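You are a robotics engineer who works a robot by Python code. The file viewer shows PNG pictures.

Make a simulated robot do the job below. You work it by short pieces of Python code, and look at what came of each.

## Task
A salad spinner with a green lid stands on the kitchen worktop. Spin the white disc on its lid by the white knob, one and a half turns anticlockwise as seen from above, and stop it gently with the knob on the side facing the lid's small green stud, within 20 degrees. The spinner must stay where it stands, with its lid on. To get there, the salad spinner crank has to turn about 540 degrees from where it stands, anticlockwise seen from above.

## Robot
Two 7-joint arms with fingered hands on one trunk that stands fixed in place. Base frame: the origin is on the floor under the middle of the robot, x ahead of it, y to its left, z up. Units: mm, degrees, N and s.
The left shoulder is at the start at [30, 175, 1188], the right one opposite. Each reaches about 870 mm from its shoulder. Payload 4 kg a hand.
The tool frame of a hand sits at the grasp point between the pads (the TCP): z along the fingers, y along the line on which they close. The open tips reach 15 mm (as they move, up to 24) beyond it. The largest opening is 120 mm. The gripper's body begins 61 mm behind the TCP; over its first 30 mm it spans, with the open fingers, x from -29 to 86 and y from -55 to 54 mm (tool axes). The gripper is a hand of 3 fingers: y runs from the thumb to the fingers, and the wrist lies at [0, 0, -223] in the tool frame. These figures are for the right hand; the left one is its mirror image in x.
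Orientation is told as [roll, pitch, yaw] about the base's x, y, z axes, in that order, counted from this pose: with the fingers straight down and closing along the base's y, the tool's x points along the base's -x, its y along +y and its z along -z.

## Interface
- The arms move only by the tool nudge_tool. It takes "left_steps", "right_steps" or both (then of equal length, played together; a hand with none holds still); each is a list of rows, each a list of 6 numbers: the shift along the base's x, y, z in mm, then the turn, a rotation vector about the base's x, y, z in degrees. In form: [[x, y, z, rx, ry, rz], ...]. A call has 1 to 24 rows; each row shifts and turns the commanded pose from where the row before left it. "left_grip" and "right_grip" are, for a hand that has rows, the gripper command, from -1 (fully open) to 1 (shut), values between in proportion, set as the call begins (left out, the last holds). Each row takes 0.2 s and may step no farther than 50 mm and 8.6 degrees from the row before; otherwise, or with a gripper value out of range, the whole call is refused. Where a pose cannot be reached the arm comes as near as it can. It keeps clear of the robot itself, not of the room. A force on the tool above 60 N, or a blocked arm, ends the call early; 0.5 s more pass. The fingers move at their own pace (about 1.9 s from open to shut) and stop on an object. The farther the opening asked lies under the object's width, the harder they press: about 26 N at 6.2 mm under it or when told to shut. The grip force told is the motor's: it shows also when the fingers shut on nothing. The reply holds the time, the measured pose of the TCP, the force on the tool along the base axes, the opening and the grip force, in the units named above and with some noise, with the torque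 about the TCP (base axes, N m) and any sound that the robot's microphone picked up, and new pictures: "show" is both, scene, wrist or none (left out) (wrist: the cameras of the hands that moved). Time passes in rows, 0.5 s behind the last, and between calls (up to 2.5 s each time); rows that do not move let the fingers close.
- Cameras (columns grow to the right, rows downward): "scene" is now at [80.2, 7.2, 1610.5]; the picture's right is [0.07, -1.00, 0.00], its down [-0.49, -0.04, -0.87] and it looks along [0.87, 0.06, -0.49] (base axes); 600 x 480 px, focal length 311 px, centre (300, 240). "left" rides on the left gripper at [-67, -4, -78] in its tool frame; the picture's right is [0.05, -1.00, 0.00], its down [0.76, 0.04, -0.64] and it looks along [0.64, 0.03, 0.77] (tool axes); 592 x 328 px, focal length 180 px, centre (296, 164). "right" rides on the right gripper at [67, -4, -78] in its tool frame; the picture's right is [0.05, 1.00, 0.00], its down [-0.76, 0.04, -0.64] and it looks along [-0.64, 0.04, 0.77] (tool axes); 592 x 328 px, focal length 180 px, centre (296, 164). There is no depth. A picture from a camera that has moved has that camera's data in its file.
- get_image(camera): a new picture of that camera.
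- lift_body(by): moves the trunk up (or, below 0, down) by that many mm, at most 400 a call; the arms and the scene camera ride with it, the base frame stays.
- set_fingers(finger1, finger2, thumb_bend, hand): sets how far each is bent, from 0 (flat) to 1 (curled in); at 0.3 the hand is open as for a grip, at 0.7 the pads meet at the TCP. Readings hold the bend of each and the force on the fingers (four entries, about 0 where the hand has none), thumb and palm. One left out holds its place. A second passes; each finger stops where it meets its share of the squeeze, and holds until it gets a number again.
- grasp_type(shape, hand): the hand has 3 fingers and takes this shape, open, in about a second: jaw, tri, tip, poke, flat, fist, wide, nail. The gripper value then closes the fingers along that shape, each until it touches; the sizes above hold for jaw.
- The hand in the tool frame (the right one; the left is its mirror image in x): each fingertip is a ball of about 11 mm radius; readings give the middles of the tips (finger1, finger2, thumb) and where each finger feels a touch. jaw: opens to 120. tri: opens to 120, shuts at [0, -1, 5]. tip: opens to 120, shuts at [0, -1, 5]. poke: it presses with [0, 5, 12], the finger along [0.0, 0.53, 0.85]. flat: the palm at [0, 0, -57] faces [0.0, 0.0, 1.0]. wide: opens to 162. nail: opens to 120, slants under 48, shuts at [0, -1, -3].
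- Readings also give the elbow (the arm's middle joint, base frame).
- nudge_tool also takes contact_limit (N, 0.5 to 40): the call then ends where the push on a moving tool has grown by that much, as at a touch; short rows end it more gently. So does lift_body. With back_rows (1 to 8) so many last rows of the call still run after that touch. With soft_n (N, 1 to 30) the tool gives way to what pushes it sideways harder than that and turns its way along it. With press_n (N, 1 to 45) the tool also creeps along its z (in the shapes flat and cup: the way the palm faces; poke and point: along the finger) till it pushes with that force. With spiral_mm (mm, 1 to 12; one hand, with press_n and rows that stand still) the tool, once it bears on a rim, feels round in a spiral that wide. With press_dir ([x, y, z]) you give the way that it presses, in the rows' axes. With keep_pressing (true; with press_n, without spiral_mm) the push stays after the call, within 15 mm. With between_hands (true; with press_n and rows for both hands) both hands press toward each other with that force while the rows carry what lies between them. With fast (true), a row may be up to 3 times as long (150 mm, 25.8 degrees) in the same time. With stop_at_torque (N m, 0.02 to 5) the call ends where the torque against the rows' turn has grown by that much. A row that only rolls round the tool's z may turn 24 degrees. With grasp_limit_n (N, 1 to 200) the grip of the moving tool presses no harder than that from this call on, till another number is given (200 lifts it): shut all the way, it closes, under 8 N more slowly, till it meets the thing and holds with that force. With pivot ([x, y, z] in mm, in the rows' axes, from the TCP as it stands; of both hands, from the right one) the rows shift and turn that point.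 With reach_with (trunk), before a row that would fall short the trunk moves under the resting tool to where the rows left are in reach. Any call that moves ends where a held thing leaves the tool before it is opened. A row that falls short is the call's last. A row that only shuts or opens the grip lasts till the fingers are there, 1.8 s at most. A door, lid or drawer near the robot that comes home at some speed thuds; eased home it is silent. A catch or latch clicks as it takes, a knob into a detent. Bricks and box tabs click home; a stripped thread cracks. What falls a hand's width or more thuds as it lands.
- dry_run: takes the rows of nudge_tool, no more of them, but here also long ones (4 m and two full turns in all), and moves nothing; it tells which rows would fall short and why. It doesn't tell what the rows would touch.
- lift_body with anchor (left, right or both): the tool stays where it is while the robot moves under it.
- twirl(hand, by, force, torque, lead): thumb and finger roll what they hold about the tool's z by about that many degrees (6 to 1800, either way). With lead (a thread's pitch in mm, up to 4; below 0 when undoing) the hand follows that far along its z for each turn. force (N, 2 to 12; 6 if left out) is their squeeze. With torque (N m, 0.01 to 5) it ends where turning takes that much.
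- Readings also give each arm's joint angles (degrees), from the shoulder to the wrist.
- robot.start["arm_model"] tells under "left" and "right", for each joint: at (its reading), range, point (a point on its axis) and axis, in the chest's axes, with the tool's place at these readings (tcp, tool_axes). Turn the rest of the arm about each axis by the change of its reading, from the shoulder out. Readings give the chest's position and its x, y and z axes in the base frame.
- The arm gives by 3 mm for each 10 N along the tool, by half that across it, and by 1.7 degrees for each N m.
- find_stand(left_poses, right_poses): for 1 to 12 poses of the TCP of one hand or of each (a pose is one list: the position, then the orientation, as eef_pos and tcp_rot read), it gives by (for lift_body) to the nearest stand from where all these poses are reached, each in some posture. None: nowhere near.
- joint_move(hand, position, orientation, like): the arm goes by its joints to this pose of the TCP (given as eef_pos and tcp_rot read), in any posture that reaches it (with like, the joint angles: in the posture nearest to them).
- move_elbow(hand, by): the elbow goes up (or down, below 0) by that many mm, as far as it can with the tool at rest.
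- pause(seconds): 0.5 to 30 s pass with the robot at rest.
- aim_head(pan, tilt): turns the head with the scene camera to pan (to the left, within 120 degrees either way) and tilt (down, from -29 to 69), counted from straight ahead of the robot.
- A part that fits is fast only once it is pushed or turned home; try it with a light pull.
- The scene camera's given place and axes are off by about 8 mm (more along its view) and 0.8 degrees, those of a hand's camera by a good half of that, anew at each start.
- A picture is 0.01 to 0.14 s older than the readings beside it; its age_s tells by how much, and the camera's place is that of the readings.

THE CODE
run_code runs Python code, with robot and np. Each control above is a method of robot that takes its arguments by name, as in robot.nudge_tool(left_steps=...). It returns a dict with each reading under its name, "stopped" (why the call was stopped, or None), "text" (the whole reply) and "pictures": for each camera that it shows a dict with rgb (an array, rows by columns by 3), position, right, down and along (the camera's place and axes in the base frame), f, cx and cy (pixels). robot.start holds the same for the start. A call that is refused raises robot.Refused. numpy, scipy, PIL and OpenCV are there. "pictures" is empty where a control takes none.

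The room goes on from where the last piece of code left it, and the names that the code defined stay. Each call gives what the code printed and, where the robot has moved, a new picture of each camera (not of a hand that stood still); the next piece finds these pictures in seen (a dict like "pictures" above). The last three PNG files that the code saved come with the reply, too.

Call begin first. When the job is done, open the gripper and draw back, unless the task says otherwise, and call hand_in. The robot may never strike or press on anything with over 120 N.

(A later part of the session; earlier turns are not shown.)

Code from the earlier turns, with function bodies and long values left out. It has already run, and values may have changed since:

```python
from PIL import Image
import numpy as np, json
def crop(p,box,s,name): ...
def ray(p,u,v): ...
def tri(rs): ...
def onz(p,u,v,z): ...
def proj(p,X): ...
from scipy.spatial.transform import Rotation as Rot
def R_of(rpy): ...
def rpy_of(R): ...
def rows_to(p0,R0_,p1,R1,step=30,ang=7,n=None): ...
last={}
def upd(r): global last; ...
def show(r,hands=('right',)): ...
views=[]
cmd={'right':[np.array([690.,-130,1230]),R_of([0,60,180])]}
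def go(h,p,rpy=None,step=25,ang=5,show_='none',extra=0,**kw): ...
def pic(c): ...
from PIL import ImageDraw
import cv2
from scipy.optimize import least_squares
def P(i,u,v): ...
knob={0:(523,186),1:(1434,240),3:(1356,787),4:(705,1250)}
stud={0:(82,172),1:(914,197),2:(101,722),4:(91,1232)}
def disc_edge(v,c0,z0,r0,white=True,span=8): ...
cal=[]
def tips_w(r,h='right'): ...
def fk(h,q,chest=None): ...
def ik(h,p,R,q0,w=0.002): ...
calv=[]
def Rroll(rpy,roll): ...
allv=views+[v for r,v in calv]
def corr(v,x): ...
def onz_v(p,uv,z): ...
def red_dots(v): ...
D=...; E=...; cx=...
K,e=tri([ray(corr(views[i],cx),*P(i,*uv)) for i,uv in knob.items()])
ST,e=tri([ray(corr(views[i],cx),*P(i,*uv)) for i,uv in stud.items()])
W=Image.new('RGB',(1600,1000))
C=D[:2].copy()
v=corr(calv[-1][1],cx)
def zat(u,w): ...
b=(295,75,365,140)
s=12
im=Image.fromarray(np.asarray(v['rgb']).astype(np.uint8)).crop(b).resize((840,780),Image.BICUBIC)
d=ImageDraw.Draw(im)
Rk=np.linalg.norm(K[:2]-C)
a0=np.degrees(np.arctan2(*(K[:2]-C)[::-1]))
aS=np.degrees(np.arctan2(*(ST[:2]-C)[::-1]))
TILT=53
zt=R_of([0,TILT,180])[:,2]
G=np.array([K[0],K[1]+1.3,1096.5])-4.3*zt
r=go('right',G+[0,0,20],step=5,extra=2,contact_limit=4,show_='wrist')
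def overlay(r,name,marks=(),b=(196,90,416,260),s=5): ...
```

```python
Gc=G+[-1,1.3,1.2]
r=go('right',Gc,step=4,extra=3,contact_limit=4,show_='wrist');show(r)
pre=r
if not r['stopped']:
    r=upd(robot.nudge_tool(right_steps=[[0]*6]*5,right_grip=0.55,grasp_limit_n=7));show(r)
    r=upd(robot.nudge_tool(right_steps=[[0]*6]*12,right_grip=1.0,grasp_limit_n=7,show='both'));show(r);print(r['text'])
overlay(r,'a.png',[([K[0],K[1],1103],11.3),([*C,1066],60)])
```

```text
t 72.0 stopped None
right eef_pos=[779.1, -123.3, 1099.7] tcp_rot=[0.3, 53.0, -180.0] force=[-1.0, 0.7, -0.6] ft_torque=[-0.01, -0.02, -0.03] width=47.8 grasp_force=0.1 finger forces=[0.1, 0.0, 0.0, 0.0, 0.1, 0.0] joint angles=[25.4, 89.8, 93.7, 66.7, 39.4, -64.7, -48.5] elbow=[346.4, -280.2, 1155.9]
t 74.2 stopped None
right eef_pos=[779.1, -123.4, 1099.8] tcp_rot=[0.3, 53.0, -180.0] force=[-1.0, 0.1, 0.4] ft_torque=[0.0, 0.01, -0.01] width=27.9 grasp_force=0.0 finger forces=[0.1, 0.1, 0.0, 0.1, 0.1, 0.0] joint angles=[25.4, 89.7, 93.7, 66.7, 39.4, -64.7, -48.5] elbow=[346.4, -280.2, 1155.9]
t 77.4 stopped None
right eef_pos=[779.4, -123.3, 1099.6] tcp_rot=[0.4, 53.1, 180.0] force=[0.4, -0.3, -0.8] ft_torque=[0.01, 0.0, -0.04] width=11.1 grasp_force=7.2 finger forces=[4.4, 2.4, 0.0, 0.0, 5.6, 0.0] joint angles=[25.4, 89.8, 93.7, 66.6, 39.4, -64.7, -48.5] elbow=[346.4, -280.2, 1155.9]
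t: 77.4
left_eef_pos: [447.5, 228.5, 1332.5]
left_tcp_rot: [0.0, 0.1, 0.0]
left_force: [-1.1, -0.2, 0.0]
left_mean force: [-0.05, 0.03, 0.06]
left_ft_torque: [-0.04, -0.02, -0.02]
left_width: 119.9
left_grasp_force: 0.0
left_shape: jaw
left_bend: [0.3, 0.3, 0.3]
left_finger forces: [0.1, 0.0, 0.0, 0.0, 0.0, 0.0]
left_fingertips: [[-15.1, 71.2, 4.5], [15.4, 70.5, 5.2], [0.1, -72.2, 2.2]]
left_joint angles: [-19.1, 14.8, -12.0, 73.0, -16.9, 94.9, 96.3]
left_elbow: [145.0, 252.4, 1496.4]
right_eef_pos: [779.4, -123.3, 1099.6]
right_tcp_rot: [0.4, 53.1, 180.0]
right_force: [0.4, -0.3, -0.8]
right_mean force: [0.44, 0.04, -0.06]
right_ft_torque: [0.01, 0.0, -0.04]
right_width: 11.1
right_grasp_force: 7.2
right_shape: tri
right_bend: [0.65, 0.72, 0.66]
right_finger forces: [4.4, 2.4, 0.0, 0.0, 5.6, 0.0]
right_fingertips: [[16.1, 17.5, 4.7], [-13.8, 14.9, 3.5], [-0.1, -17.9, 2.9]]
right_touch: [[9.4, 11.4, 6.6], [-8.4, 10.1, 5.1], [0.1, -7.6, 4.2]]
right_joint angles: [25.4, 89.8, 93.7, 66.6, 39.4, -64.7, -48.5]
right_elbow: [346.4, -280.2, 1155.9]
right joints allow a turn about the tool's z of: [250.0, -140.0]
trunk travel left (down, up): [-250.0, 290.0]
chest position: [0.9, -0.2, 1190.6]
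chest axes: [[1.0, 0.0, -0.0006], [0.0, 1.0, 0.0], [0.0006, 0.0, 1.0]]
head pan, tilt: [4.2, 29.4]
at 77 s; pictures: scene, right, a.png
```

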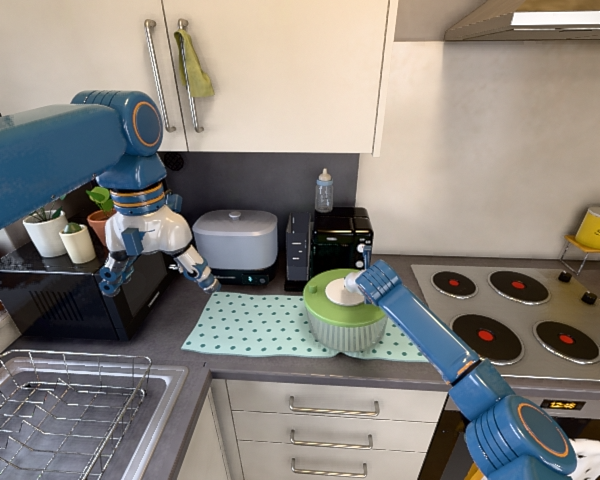

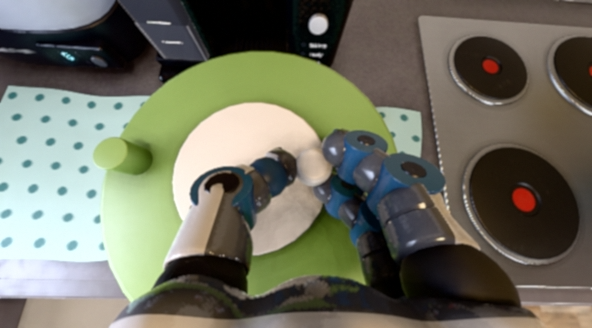

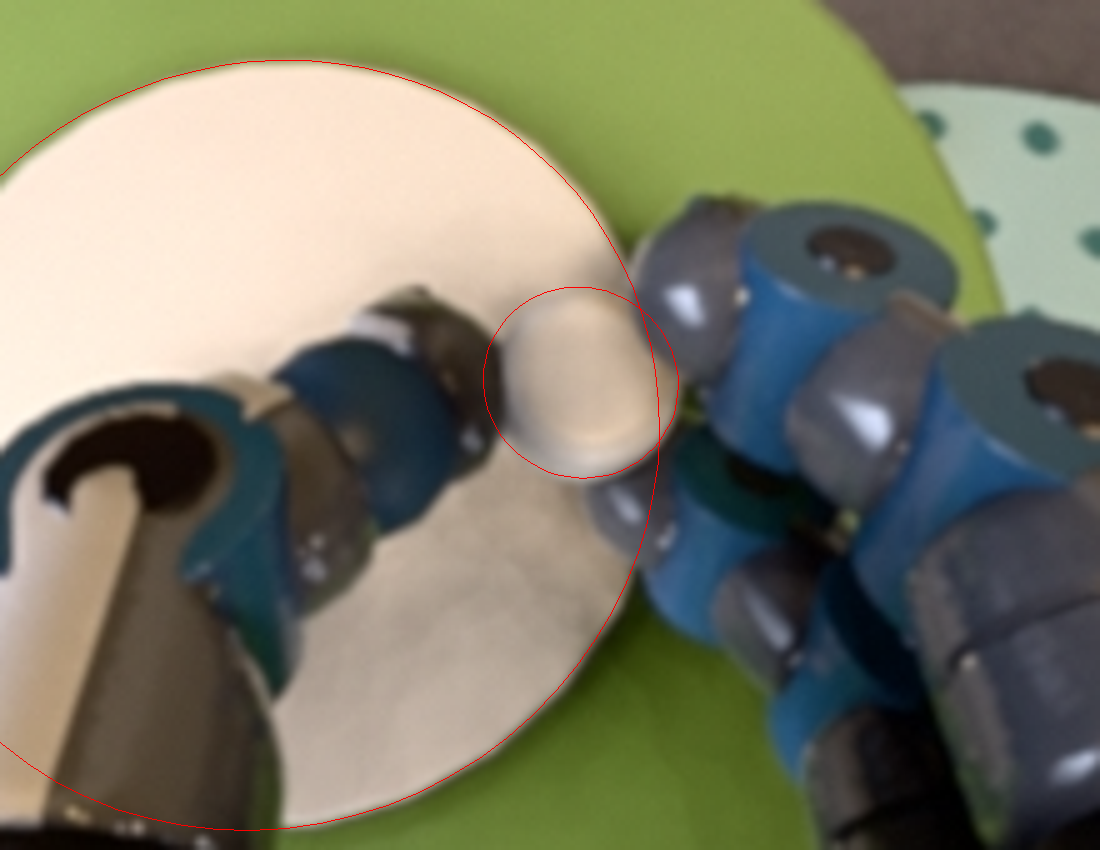

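```python
Rk=42.8; ang=a0; P0=cmd['right'][0].copy(); M0=np.array(last['right_eef_pos'])
def circ(a): return Rk*np.array([np.cos(np.radians(a)),np.sin(np.radians(a)),0])
def track(r):
    v=corr(r['pictures']['right'],cx)
    e=disc_edge(v,C,1066.1,60,span=8)
    q=onz_v(v,e,1066.1)[:,:2]
    s=least_squares(lambda x:np.linalg.norm(q-x[:2],axis=1)-60,C,loss='soft_l1',f_scale=.5)
    return s.x-C,len(e)
def turn(steps,**kw):
    global ang
    rows=[];a=ang
    for s in steps:
        rows.append([*map(float,circ(a+s)-circ(a)),0,0,0]);a+=s
    r=upd(robot.nudge_tool(right_steps=rows,show='wrist',**kw))
    if r['stopped']: print('STOPPED',r['stopped'])
    else:
        cmd['right'][0]=cmd['right'][0]+circ(a)-circ(ang); ang=a
    err=np.array(r['right_eef_pos'])-(M0+circ(ang)-circ(a0))
    print(f"turned {ang-a0:.0f} t {r['t']} err {err} F {r['right_force']} mean {r.get('right_mean force')} ff {r['right_finger forces']} w {r['right_width']} shift {track(r)}", 'sound' in r['text'] and r['text'][r['text'].find('sound'):][:80])
    return r
print(track(r))
r=turn([1,2,3,4,4,4,4,4,2,1,1,0,0,0],contact_limit=8)
print(r['right_fingertips'],r['right_touch'])
kk=np.r_[C,1103]+circ(ang)
overlay(r,'a.png',[(kk,11.3),([*C,1066],60),(ST,12)],b=(70,40,430,280),s=3)
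```

```text
(array([-0.3, -1.3]), 60)
turned 30 t 80.4 err [-0.1 -0.6  0.5] F [-0.9, -1.6, 0.8] mean [-1.51, -1.17, 0.4] ff [4.8, 4.6, 0.0, 0.1, 5.9, 0.0] w 11.5 shift (array([ 4.3, -0.2]), 45) False
[[15.5, 15.7, 3.0], [-14.8, 16.9, 5.6], [0.2, -16.1, 1.7]] [[9.1, 13.1, 5.2], [-9.3, 10.5, 4.7], [0.4, -5.8, 3.4]]
at 80 s; pictures: scene, right, a.png
```

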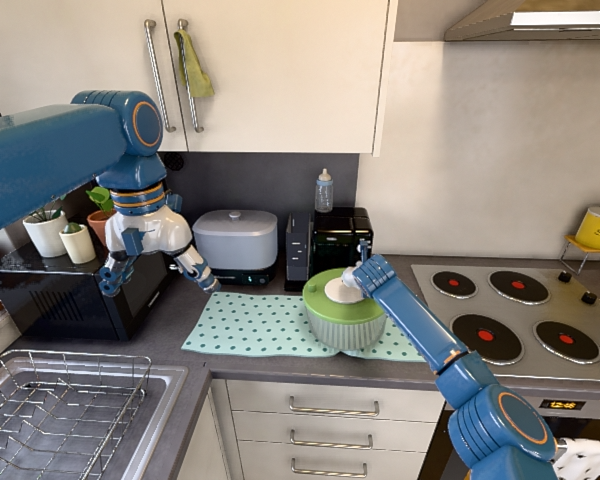

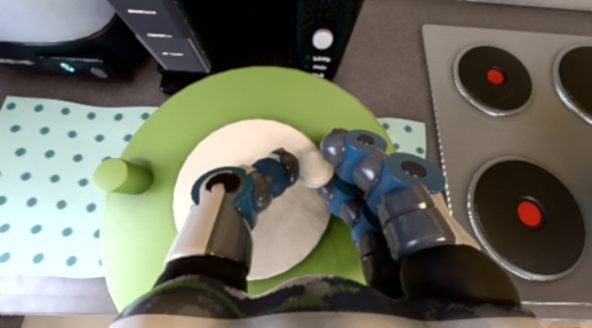

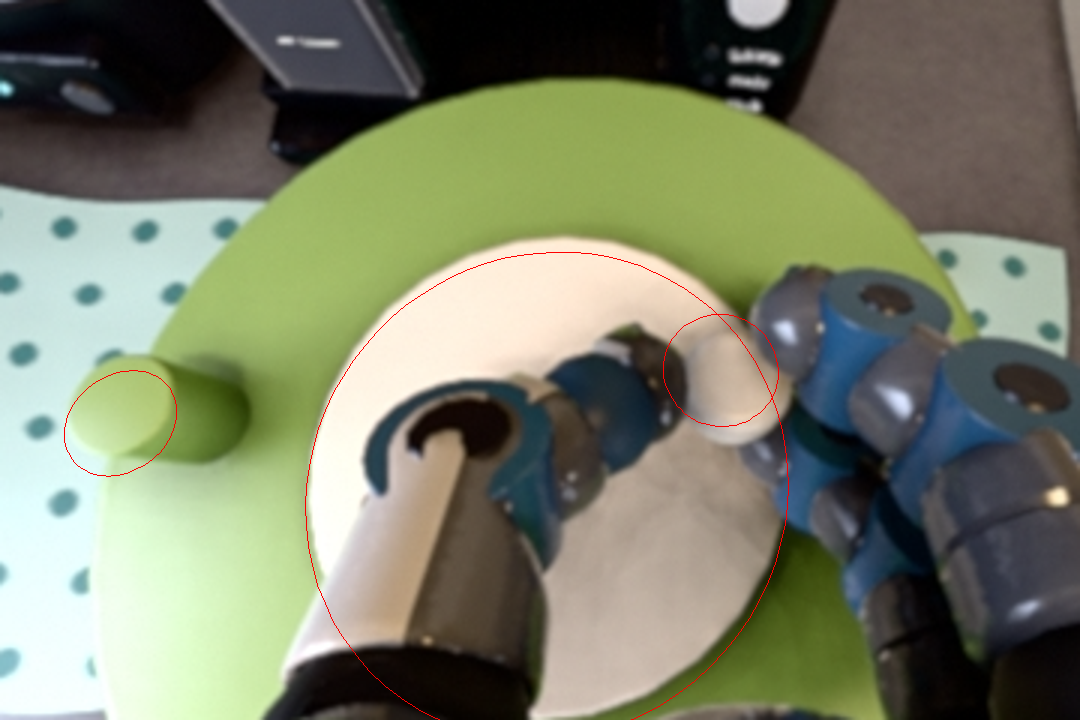

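```python
def track2(r):
    v=corr(r['pictures']['right'],cx)
    e=disc_edge(v,C,1066.1,60,span=12)
    s=least_squares(lambda x:np.linalg.norm(onz_v(v,e,x[2])[:,:2]-x[:2],axis=1)-60,[*C,1066.1],loss='soft_l1',f_scale=.5)
    return s.x-[*C,1066.1]
print(track2(r))
r=upd(robot.nudge_tool(right_steps=[[0]*6]*8,right_grip=0.76,show='wrist'));show(r);print(r['right_mean force'],track(r),track2(r),r['right_fingertips'],r.get('right_touch'))
kk=np.r_[C,1103]+circ(ang)
overlay(r,'a.png',[(kk,11.3),([*C,1066],60),(ST,12)],b=(70,40,430,280),s=3)
```

```text
[ 4.3 -0.2  0.2]
t 82.5 stopped None
right eef_pos=[801.8, -117.6, 1099.4] tcp_rot=[0.4, 52.9, -180.0] force=[-0.2, -1.2, -1.3] ft_torque=[0.02, 0.02, -0.02] width=14.6 grasp_force=0.1 finger forces=[0.9, 1.9, 0.0, 0.0, 0.3, 0.1] joint angles=[20.6, 89.6, 93.4, 57.1, 40.9, -60.9, -51.7] elbow=[354.5, -255.5, 1165.2]
[-0.19, -0.83, -0.88] (array([ 3.4, -1.4]), 46) [ 3.5 -1.4 -0.1] [[15.7, 18.4, 4.1], [-15.8, 19.1, 5.4], [0.3, -17.3, 2.9]] [[9.0, 13.1, 5.9], [-9.2, 12.5, 5.2], [0.6, -6.4, 4.2]]
at 83 s; pictures: scene, right, a.png
```

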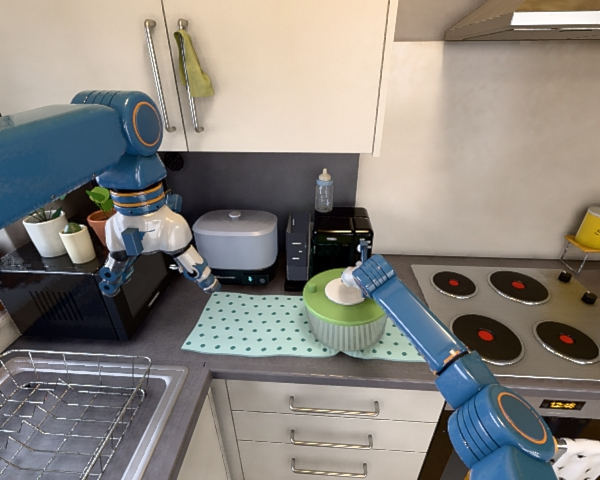

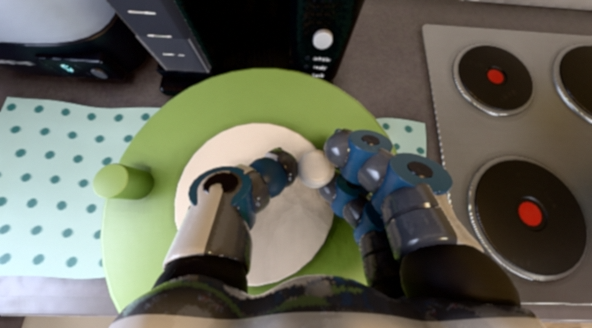

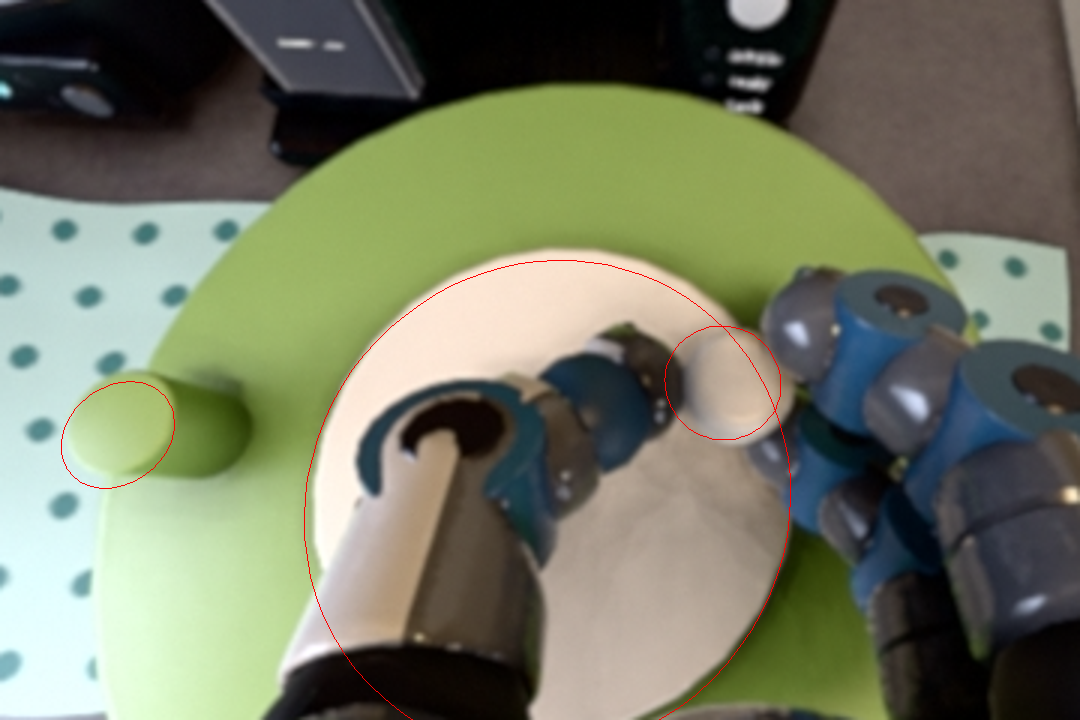

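```python
r=turn([1,2,3,3,3,2,1,0,0,0,0],contact_limit=8);print(track2(r),r['right_fingertips'],r.get('right_touch'))
kk=np.r_[C,1103]+circ(ang)
overlay(r,'a.png',[(kk,11.3),([*C,1066],60),(ST,12)],b=(70,40,430,280),s=3)
```

```text
turned 45 t 85.1 err [ 0.4 -0.1  0.6] F [0.0, -0.8, -1.2] mean [0.31, -1.18, -0.86] ff [0.6, 1.9, 0.1, 0.0, 1.0, 0.1] w 15.4 shift (array([2. , 2.1]), 27) False
[ 3.2  0.2 -0.8] [[15.7, 18.4, 4.1], [-14.5, 17.9, 5.3], [0.2, -16.6, 1.5]] [[8.1, 11.9, 4.6], [-7.7, 11.1, 3.9], [1.1, -7.9, 2.7]]
at 85 s; pictures: scene, right, a.png
```

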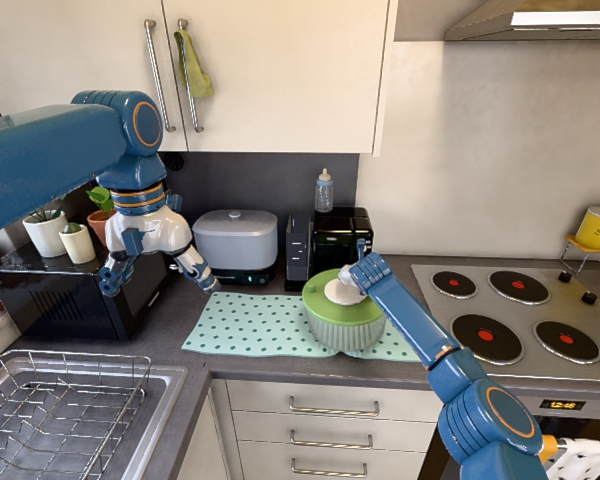

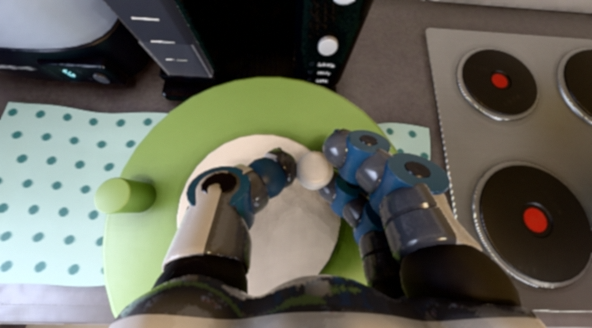

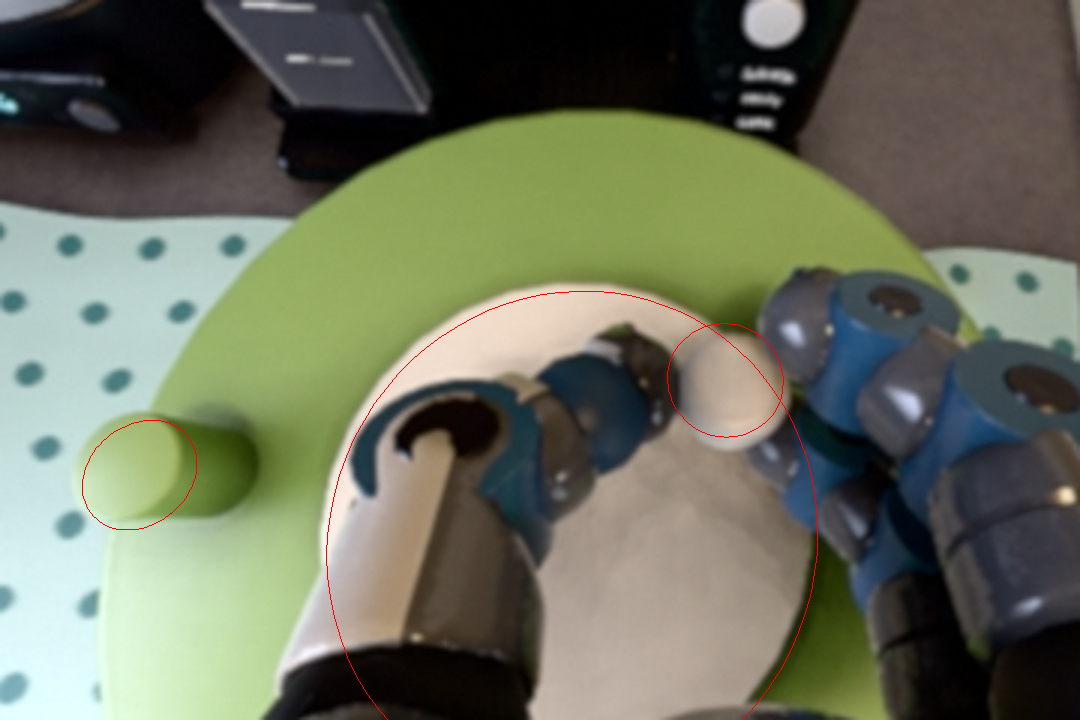

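```python
def lid_edge(v,c0,z0,r0,span=14):
    img=np.asarray(v['rgb']).astype(np.float32);pts=[]
    for t in np.arange(0,360,3):
        d=np.array([np.cos(np.radians(t)),np.sin(np.radians(t))])
        uv=np.array([proj(v,[*(c0+d*q),z0]) for q in np.linspace(r0-span,r0+span,81)])
        if uv.min()<1 or uv[:,0].max()>img.shape[1]-2 or uv[:,1].max()>img.shape[0]-2: continue
        if 70<t<102: continue
        col=cv2.remap(img,(uv[:,0]-.5).astype(np.float32)[None],(uv[:,1]-.5).astype(np.float32)[None],cv2.INTER_LINEAR)[0]
        s=col[:,1]-col[:,2]
        if not(s[2]>40 and col[2,1]>col[2,0] and s[-3]<s[2]*.45): continue
        k=np.where(s<(s[2]+s[-3])/2)[0][0]
        if k>4: pts.append(uv[k])
    return np.array(pts)
L=np.array([*C,1050,120.])
for it in range(2):
    E=[lid_edge(corr(v,cx),L[:2],L[2],L[3]) for v in allv]
    f=lambda x:np.concatenate([np.linalg.norm(onz_v(corr(v,cx),e,x[2])[:,:2]-x[:2],axis=1)-x[3] for v,e in zip(allv,E)])
    L=least_squares(f,L,loss='cauchy',f_scale=1).x;print(L,np.median(np.abs(f(L))))
def track(r):
    v=corr(r['pictures']['right'],cx)
    e=lid_edge(v,L[:2],L[2],L[3],span=16);q=onz_v(v,e,L[2])[:,:2]
    s=least_squares(lambda x:np.linalg.norm(q-x[:2],axis=1)-L[3],L[:2],loss='cauchy',f_scale=.7)
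    return s.x-L[:2],len(e)
print('pre',track(pre),'now',track(r))
log=[]
for i in range(3):
    r=turn([2,3,4,4,4,4,4,3,2,0,0,0],contact_limit=8);log.append((ang,r))
    if r['stopped'] or np.linalg.norm(track(r)[0])>7: break
kk=np.r_[C,1103]+circ(ang)
overlay(r,'a.png',[(kk,11.3),([*C,1066],60),(ST,12),(L[:3],L[3])],b=(110,40,530,328),s=3)
```

```text
[ 785.5  -84.3 1057.2  121.7] 0.7115198469705319
[ 785.2  -84.4 1058.7  121.1] 0.7382790441276867
pre (array([-0.7, -3. ]), 62) now (array([ 2.3, -0.6]), 44)
turned 75 t 88.0 err [ 1.2  1.5 -1.1] F [0.3, -0.7, -2.0] mean [-0.02, -0.95, -1.23] ff [0.3, 2.4, 0.0, 0.1, 1.0, 0.0] w 13.6 shift (array([-0.8,  1.7]), 42) False
turned 105 t 91.1 err [-0.6  1.9 -2. ] F [-1.1, -0.6, -1.5] mean [-0.04, -0.61, -1.11] ff [0.1, 1.6, 0.1, 0.0, 0.9, 0.0] w 14.7 shift (array([1.7, 3. ]), 38) False
turned 135 t 93.7 err [-0.8 -0.9 -1.6] F [0.3, 0.8, 0.0] mean [0.1, -0.42, 0.16] ff [0.2, 0.1, 0.0, 0.0, 0.0, 0.0] w 15.6 shift (array([-1.9,  2.6]), 56) False
at 94 s; pictures: scene, right, a.png
```

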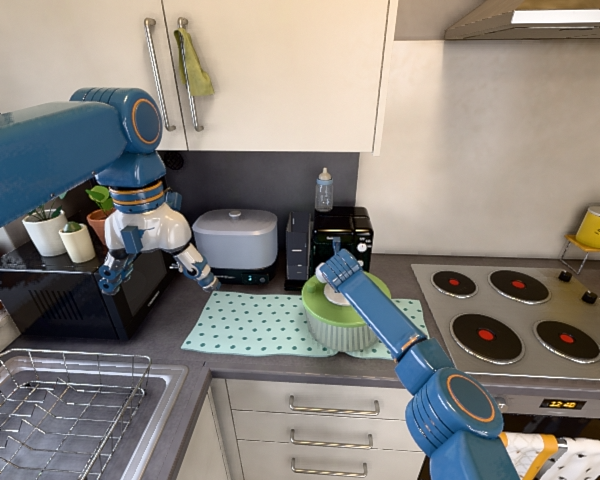

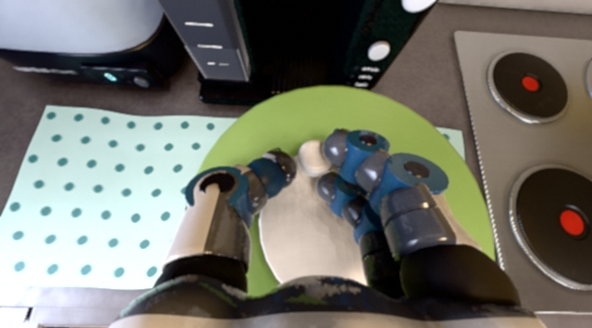

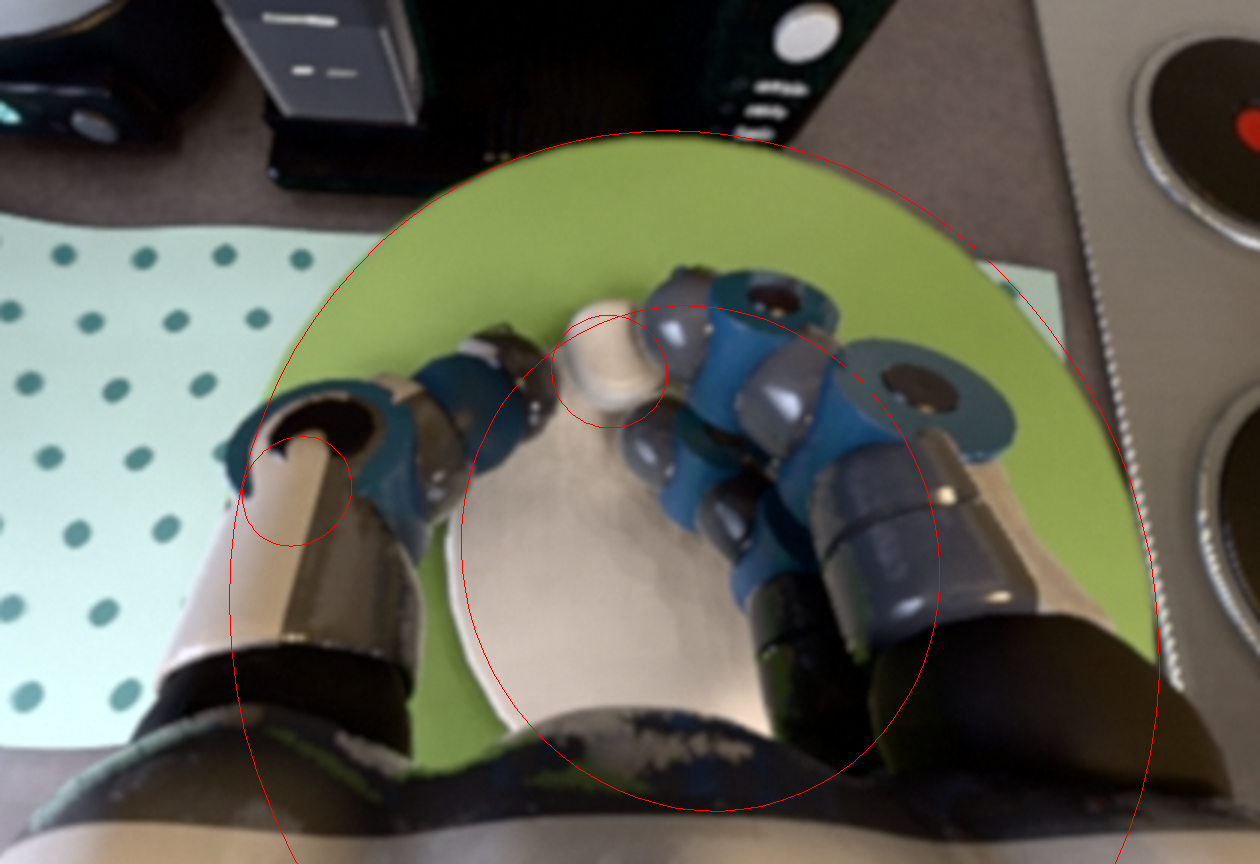

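```python
r=upd(robot.nudge_tool(right_steps=[[0]*6]*4,right_grip=0.79,grasp_limit_n=3));show(r);print(r['right_fingertips'],r.get('right_touch'))
for i in range(2):
    r=turn([2,3,4,4,4,4,4,3,2,0,0,0],contact_limit=8);log.append((ang,r));print(r['right_fingertips'],r.get('right_touch'))
    if r['stopped'] or np.linalg.norm(track(r)[0])>7: break
kk=np.r_[C,1103]+circ(ang)
overlay(r,'a.png',[(kk,11.3),([*C,1066],60),(ST,12),(L[:3],L[3])],b=(110,20,560,328),s=3)
```

```text
t 95.0 stopped None
right eef_pos=[812.1, -52.5, 1098.4] tcp_rot=[0.5, 53.2, -179.9] force=[0.2, 0.2, 0.6] ft_torque=[-0.02, -0.02, -0.01] width=12.4 grasp_force=0.1 finger forces=[0.5, 0.0, 0.0, 0.1, 0.1, 0.1] joint angles=[9.3, 90.2, 90.3, 45.4, 40.9, -58.6, -49.4] elbow=[362.9, -191.7, 1180.3]
[[15.9, 17.7, 5.3], [-15.4, 16.9, 5.1], [0.0, -17.9, 2.6]] [[8.8, 12.4, 9.9], None, None]
turned 165 t 100.1 err [-1.4 -0.1 -1.5] F [-0.4, -0.8, -0.3] mean [-0.05, -0.02, 0.39] ff [0.1, 0.0, 0.0, 0.1, 0.0, 0.0] w 12.4 shift (array([-0.3,  1.8]), 62) False
[[15.1, 17.1, 5.5], [-15.4, 16.9, 5.1], [0.0, -17.9, 2.6]] None
turned 195 t 103.1 err [-0.1  0.9 -0.3] F [0.0, 0.0, -0.4] mean [-0.15, 0.07, 0.09] ff [0.1, 0.1, 0.2, 0.0, 0.0, 0.1] w 12.4 shift (array([-1.4,  2.1]), 70) False
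[[15.1, 17.1, 5.5], [-15.4, 16.9, 5.1], [0.0, -17.9, 2.6]] None
at 103 s; pictures: scene, right, a.png
```

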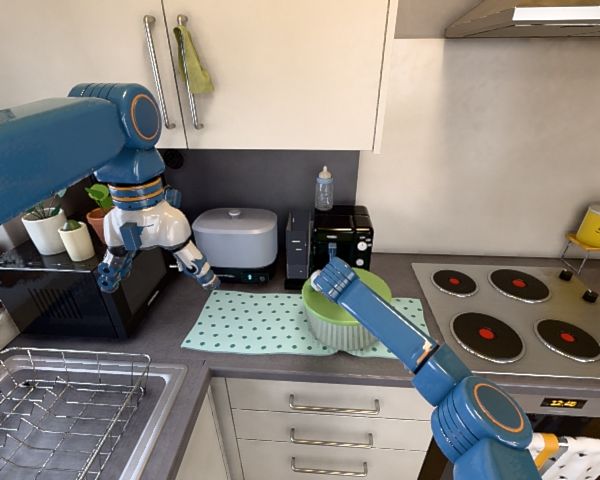

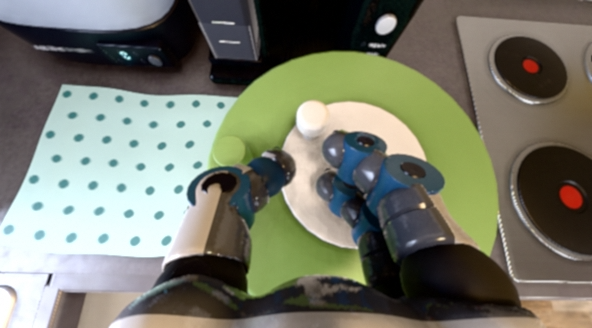

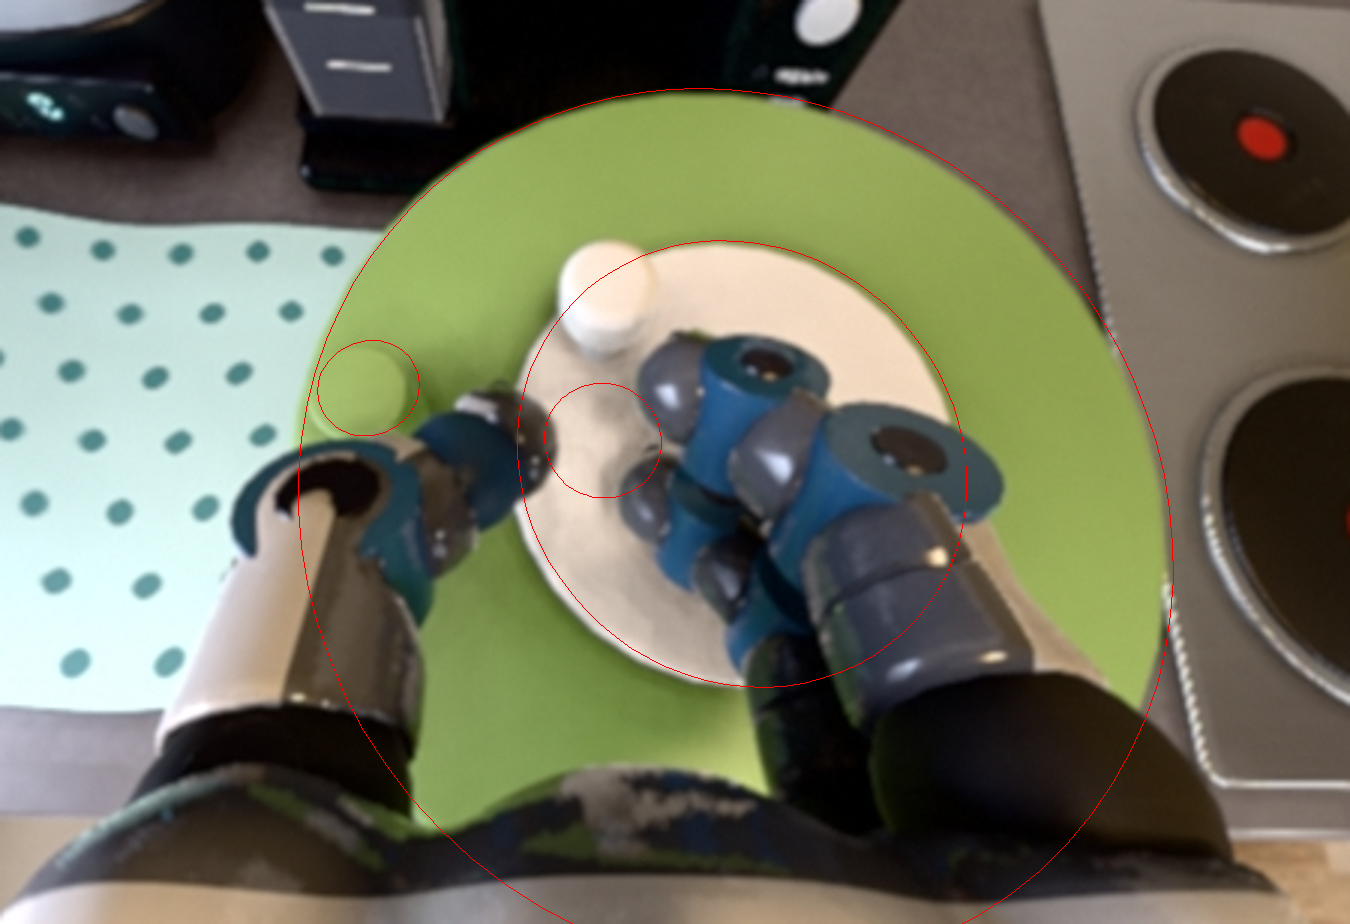

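```python
p=cmd['right'][0]
r=go('right',p+[-3,0,35],step=6,contact_limit=5)
r=go('right',(745,-82,1160),step=12,extra=5,right_grip=-1,grasp_limit_n=200,show_='wrist');show(r)
def disc_c(r):
    v=corr(r['pictures']['right'],cx)
    c=C.copy()
    for sp in (12,6):
        e=disc_edge(v,c,1066.1,60,span=sp);q=onz_v(v,e,1066.1)[:,:2]
        c=least_squares(lambda x:np.linalg.norm(q-x[:2],axis=1)-60,c,loss='cauchy',f_scale=.5).x
    return c,len(e)
C1,n=disc_c(r);print(C1,C1-C,n,track(r))
def topview(r,name,z,half=130,s=4,c=None,marks=()):
    v=corr(r['pictures']['right'],cx);c=C if c is None else c
    n=int(2*half*s);ii,jj=np.mgrid[0:n,0:n]
    X=np.stack([c[0]+half-(ii+.5)/s,c[1]+half-(jj+.5)/s,np.full(ii.shape,z)],-1)-v['position']
    zz=X@v['along'];u=v['cx']+v['f']*(X@v['right'])/zz-.5;w=v['cy']+v['f']*(X@v['down'])/zz-.5
    im=Image.fromarray(cv2.remap(np.asarray(v['rgb']).astype(np.uint8),u.astype(np.float32),w.astype(np.float32),cv2.INTER_CUBIC));d=ImageDraw.Draw(im)
    px=lambda p:((c[1]+half-p[1])*s,(c[0]+half-p[0])*s)
    for a in range(0,360,10):
        e=np.array([np.cos(np.radians(a)),np.sin(np.radians(a))])
        d.line([px(c+e*56),px(c+e*(66 if a%30==0 else 61))],fill='red')
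        if a%30==0:d.text(px(c+e*72),str(a),fill='red')
    for p,rad in marks:
        q=px(p);d.ellipse([q[0]-rad*s,q[1]-rad*s,q[0]+rad*s,q[1]+rad*s],outline='blue')
    im.save(name)
topview(r,'a.png',1102.5,half=80,s=6,c=C1,marks=[(C1,42.8)])
topview(r,'b.png',1079,half=130,s=3.5,c=C1,marks=[(ST[:2],12)])
```

```text
t 106.9 stopped None
right eef_pos=[745.8, -81.8, 1157.5] tcp_rot=[0.3, 53.0, -179.9] force=[-0.3, 0.2, 1.2] ft_torque=[0.0, -0.03, 0.02] width=118.8 grasp_force=0.0 finger forces=[0.0, 0.1, 0.1, 0.0, 0.0, 0.0] joint angles=[22.4, 83.8, 93.1, 73.6, 42.9, -73.6, -42.5] elbow=[346.0, -275.3, 1194.3]
[783.5 -79.3] [-1.8  2.7] 84 (array([-1.3,  2.8]), 101)
at 107 s; pictures: scene, right, a.png, b.png
```

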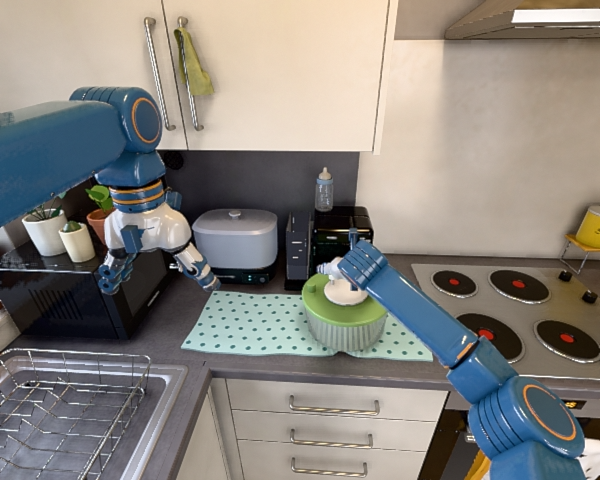

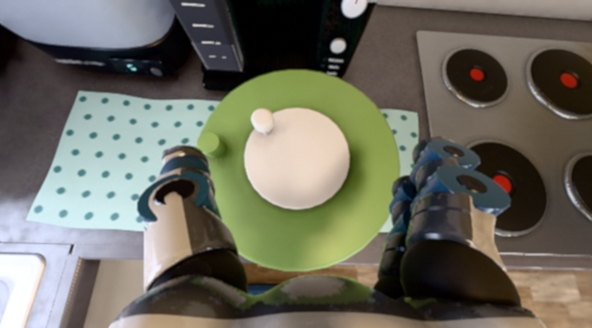

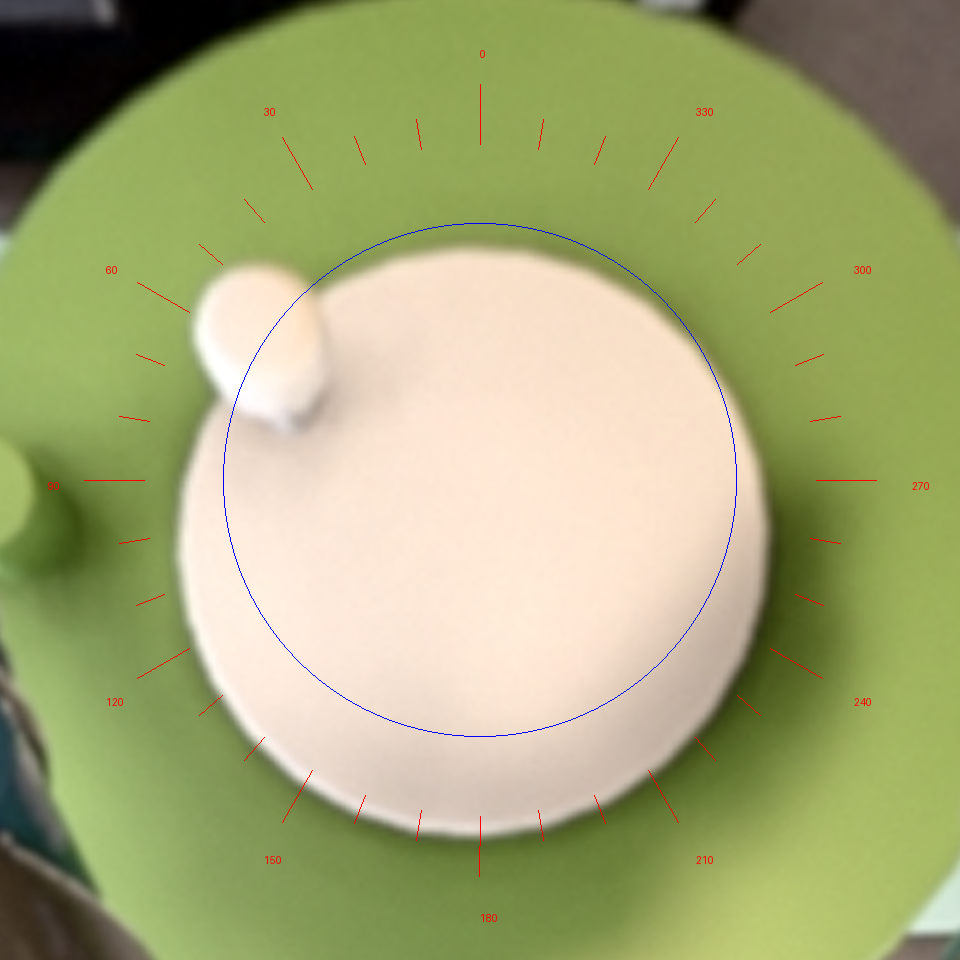

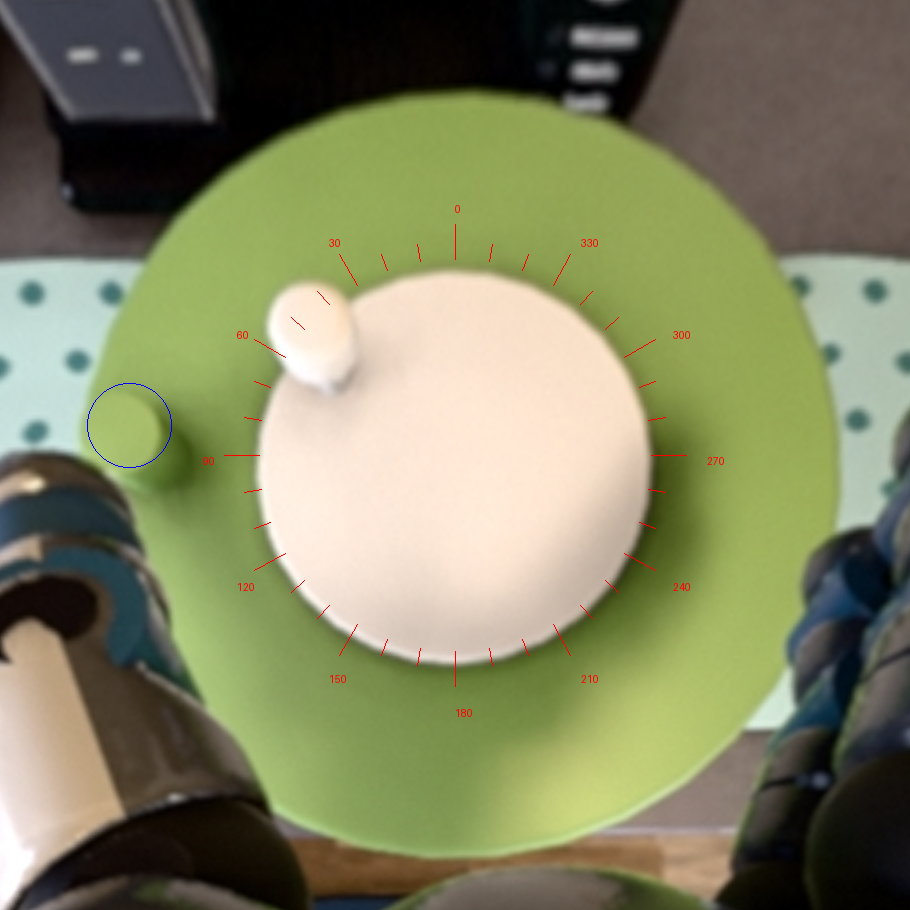

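```python
ORI=[0,57,195];RO=R_of(ORI);RP=43.0
r=go('right',(790,-70,1160),ORI,step=12,extra=6,right_grip=0.33);show(r);print(r['right_fingertips'])
TIP={'f':np.array(r['right_fingertips'][1]),'t':np.array(r['right_fingertips'][2])}
def tcp_for(dig,a,z=1097.5,rad=None):
    rad=RP if rad is None else rad
    return np.array([C1[0]+rad*np.cos(np.radians(a)),C1[1]+rad*np.sin(np.radians(a)),z])-RO@TIP[dig]
def pusher(r,dig):
    X=tips_w(r)[1 if dig=='f' else 2];d=X[:2]-C1
    return round(float(np.degrees(np.arctan2(d[1],d[0]))),1),round(float(np.linalg.norm(d)),1),round(float(X[2]),1)
pp=[cmd['right'][0],tcp_for('f',12,1130),tcp_for('f',12)]+[tcp_for('f',a) for a in range(-80,100,10)]
print(robot.dry_run(right_steps=[[*map(float,d),0,0,0] for d in np.diff(pp,axis=0)])['text'])
r=go('right',tcp_for('f',12,1130),step=10,extra=2,contact_limit=4);print(pusher(r,'f'))
r=go('right',tcp_for('f',12),step=4,extra=3,contact_limit=3,show_='wrist');show(r);print(pusher(r,'f'))
topview(r,'a.png',1100,half=90,s=5,c=C1,marks=[(C1,43)])
```

```text
t 109.1 stopped None
right eef_pos=[790.1, -70.1, 1160.0] tcp_rot=[0.5, 56.9, -164.6] force=[0.1, -0.4, 0.4] ft_torque=[-0.03, 0.0, 0.0] width=39.6 grasp_force=0.1 finger forces=[0.1, 0.0, 0.0, 0.0, 0.1, 0.0] joint angles=[20.5, 85.2, 95.1, 60.3, 53.9, -56.2, -65.6] elbow=[354.1, -262.4, 1189.6]
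[[14.8, 30.3, 3.9], [-15.7, 29.2, 4.3], [0.6, -30.2, 3.2]]
every row is in reach
right fingertips at the last pose, as now bent (base frame): [[799.0, -33.0, 1122.0], [783.0, -36.0, 1097.0], [775.0, 23.0, 1110.0]]
(8.8, 44.0, 1129.8)
t 114.1 stopped None
right eef_pos=[822.1, -41.1, 1112.0] tcp_rot=[0.3, 57.0, -164.6] force=[0.4, -0.8, 0.4] ft_torque=[-0.02, 0.0, 0.01] width=40.4 grasp_force=0.1 finger forces=[0.1, 0.1, 0.1, 0.1, 0.1, 0.0] joint angles=[12.0, 89.7, 93.5, 44.2, 53.8, -48.2, -70.8] elbow=[363.0, -210.0, 1176.0]
(10.1, 43.0, 1097.1)
at 114 s; pictures: scene, right, a.png
```

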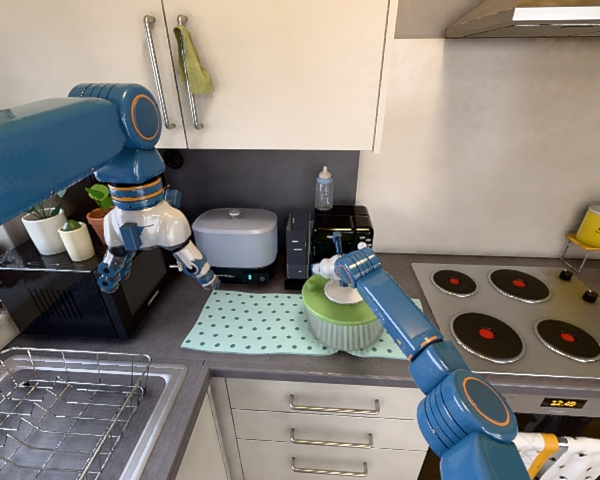

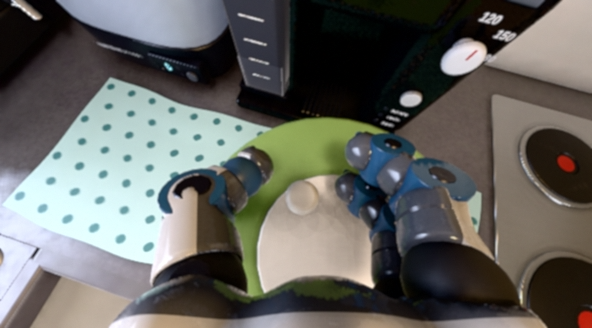

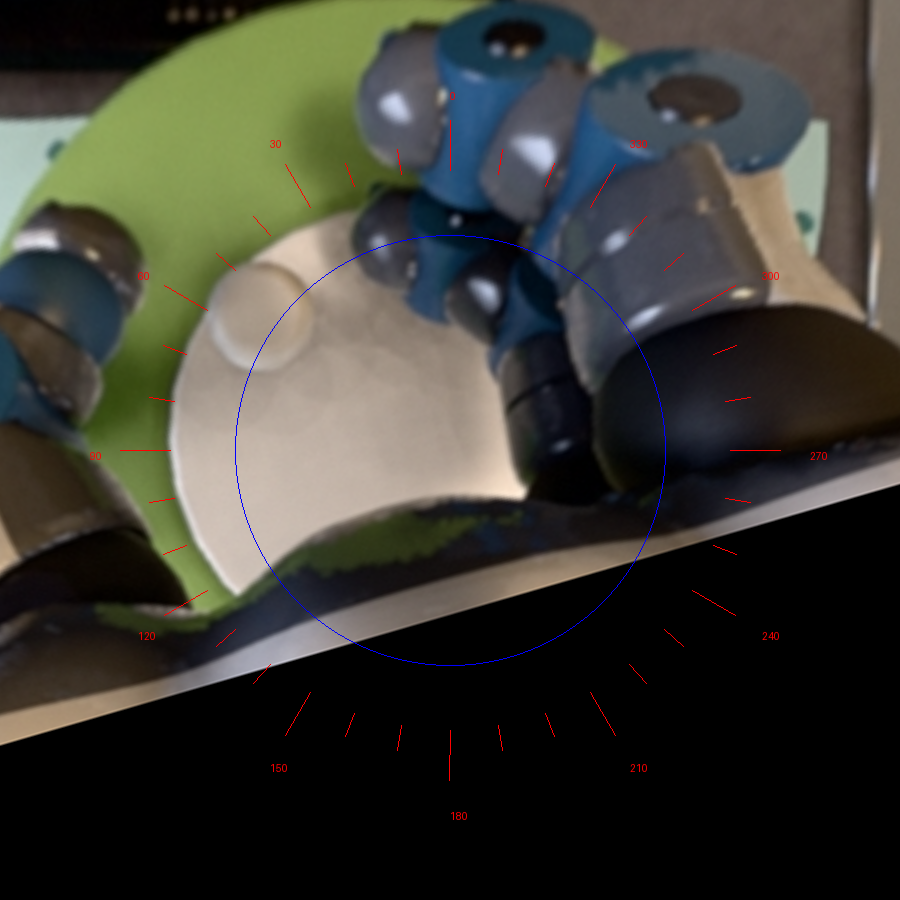

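```python
RP=44.0; pa=12.0
def push(dig,to,rate=4.0,z=1097.5,ramp_in=True,ramp_out=True,limit=3,hold=3):
    global pa
    a=pa;seq=[];s=0.0 if ramp_in else rate
    while a<to-1e-6:
        s=min(rate,s+0.8)
        if ramp_out: s=min(s,max(0.5,np.sqrt(2*0.5*(to-a))))
        a=min(to,a+s);seq.append(a)
    seq+= [to]*hold
    for i in range(0,len(seq),24):
        ch=seq[i:i+24];pts=[cmd['right'][0]]+[tcp_for(dig,x,z) for x in ch]
        r=upd(robot.nudge_tool(right_steps=[[*map(float,d),0,0,0] for d in np.diff(pts,axis=0)],contact_limit=limit,show='wrist'))
        if r['stopped']:
            print('STOPPED',r['stopped']);cmd['right'][0]=np.array(r['right_eef_pos']);pa=pusher(r,dig)[0];break
        cmd['right'][0]=pts[-1];pa=ch[-1]
        print(f"pa {pa:.0f} pusher {pusher(r,dig)} t {r['t']} F {r['right_force']} mean {r.get('right_mean force')} ff {r['right_finger forces']} shift {track(r)}")
    return r
r=push('f',55,rate=3)
topview(r,'a.png',1100,half=90,s=5,c=C1,marks=[(C1,44)])
if not r['stopped']:
    r=push('f',92,rate=3)
    topview(r,'b.png',1100,half=90,s=5,c=C1,marks=[(C1,44)])
```

```text
pa 55 pusher (51.5, 43.6, 1095.1) t 118.5 F [0.6, 0.9, 0.4] mean [0.01, -0.17, 0.43] ff [0.1, 0.2, 0.0, 0.0, 0.1, 0.0] shift (array([-1.3,  3. ]), 59)
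pa 92 pusher (90.3, 42.9, 1097.7) t 122.5 F [0.5, -1.7, 0.6] mean [0.74, -1.05, 0.57] ff [0.0, 1.3, 0.1, 0.1, 0.0, 0.0] shift (array([-2.3,  1.5]), 69)
at 123 s; pictures: scene, right, a.png, b.png
```

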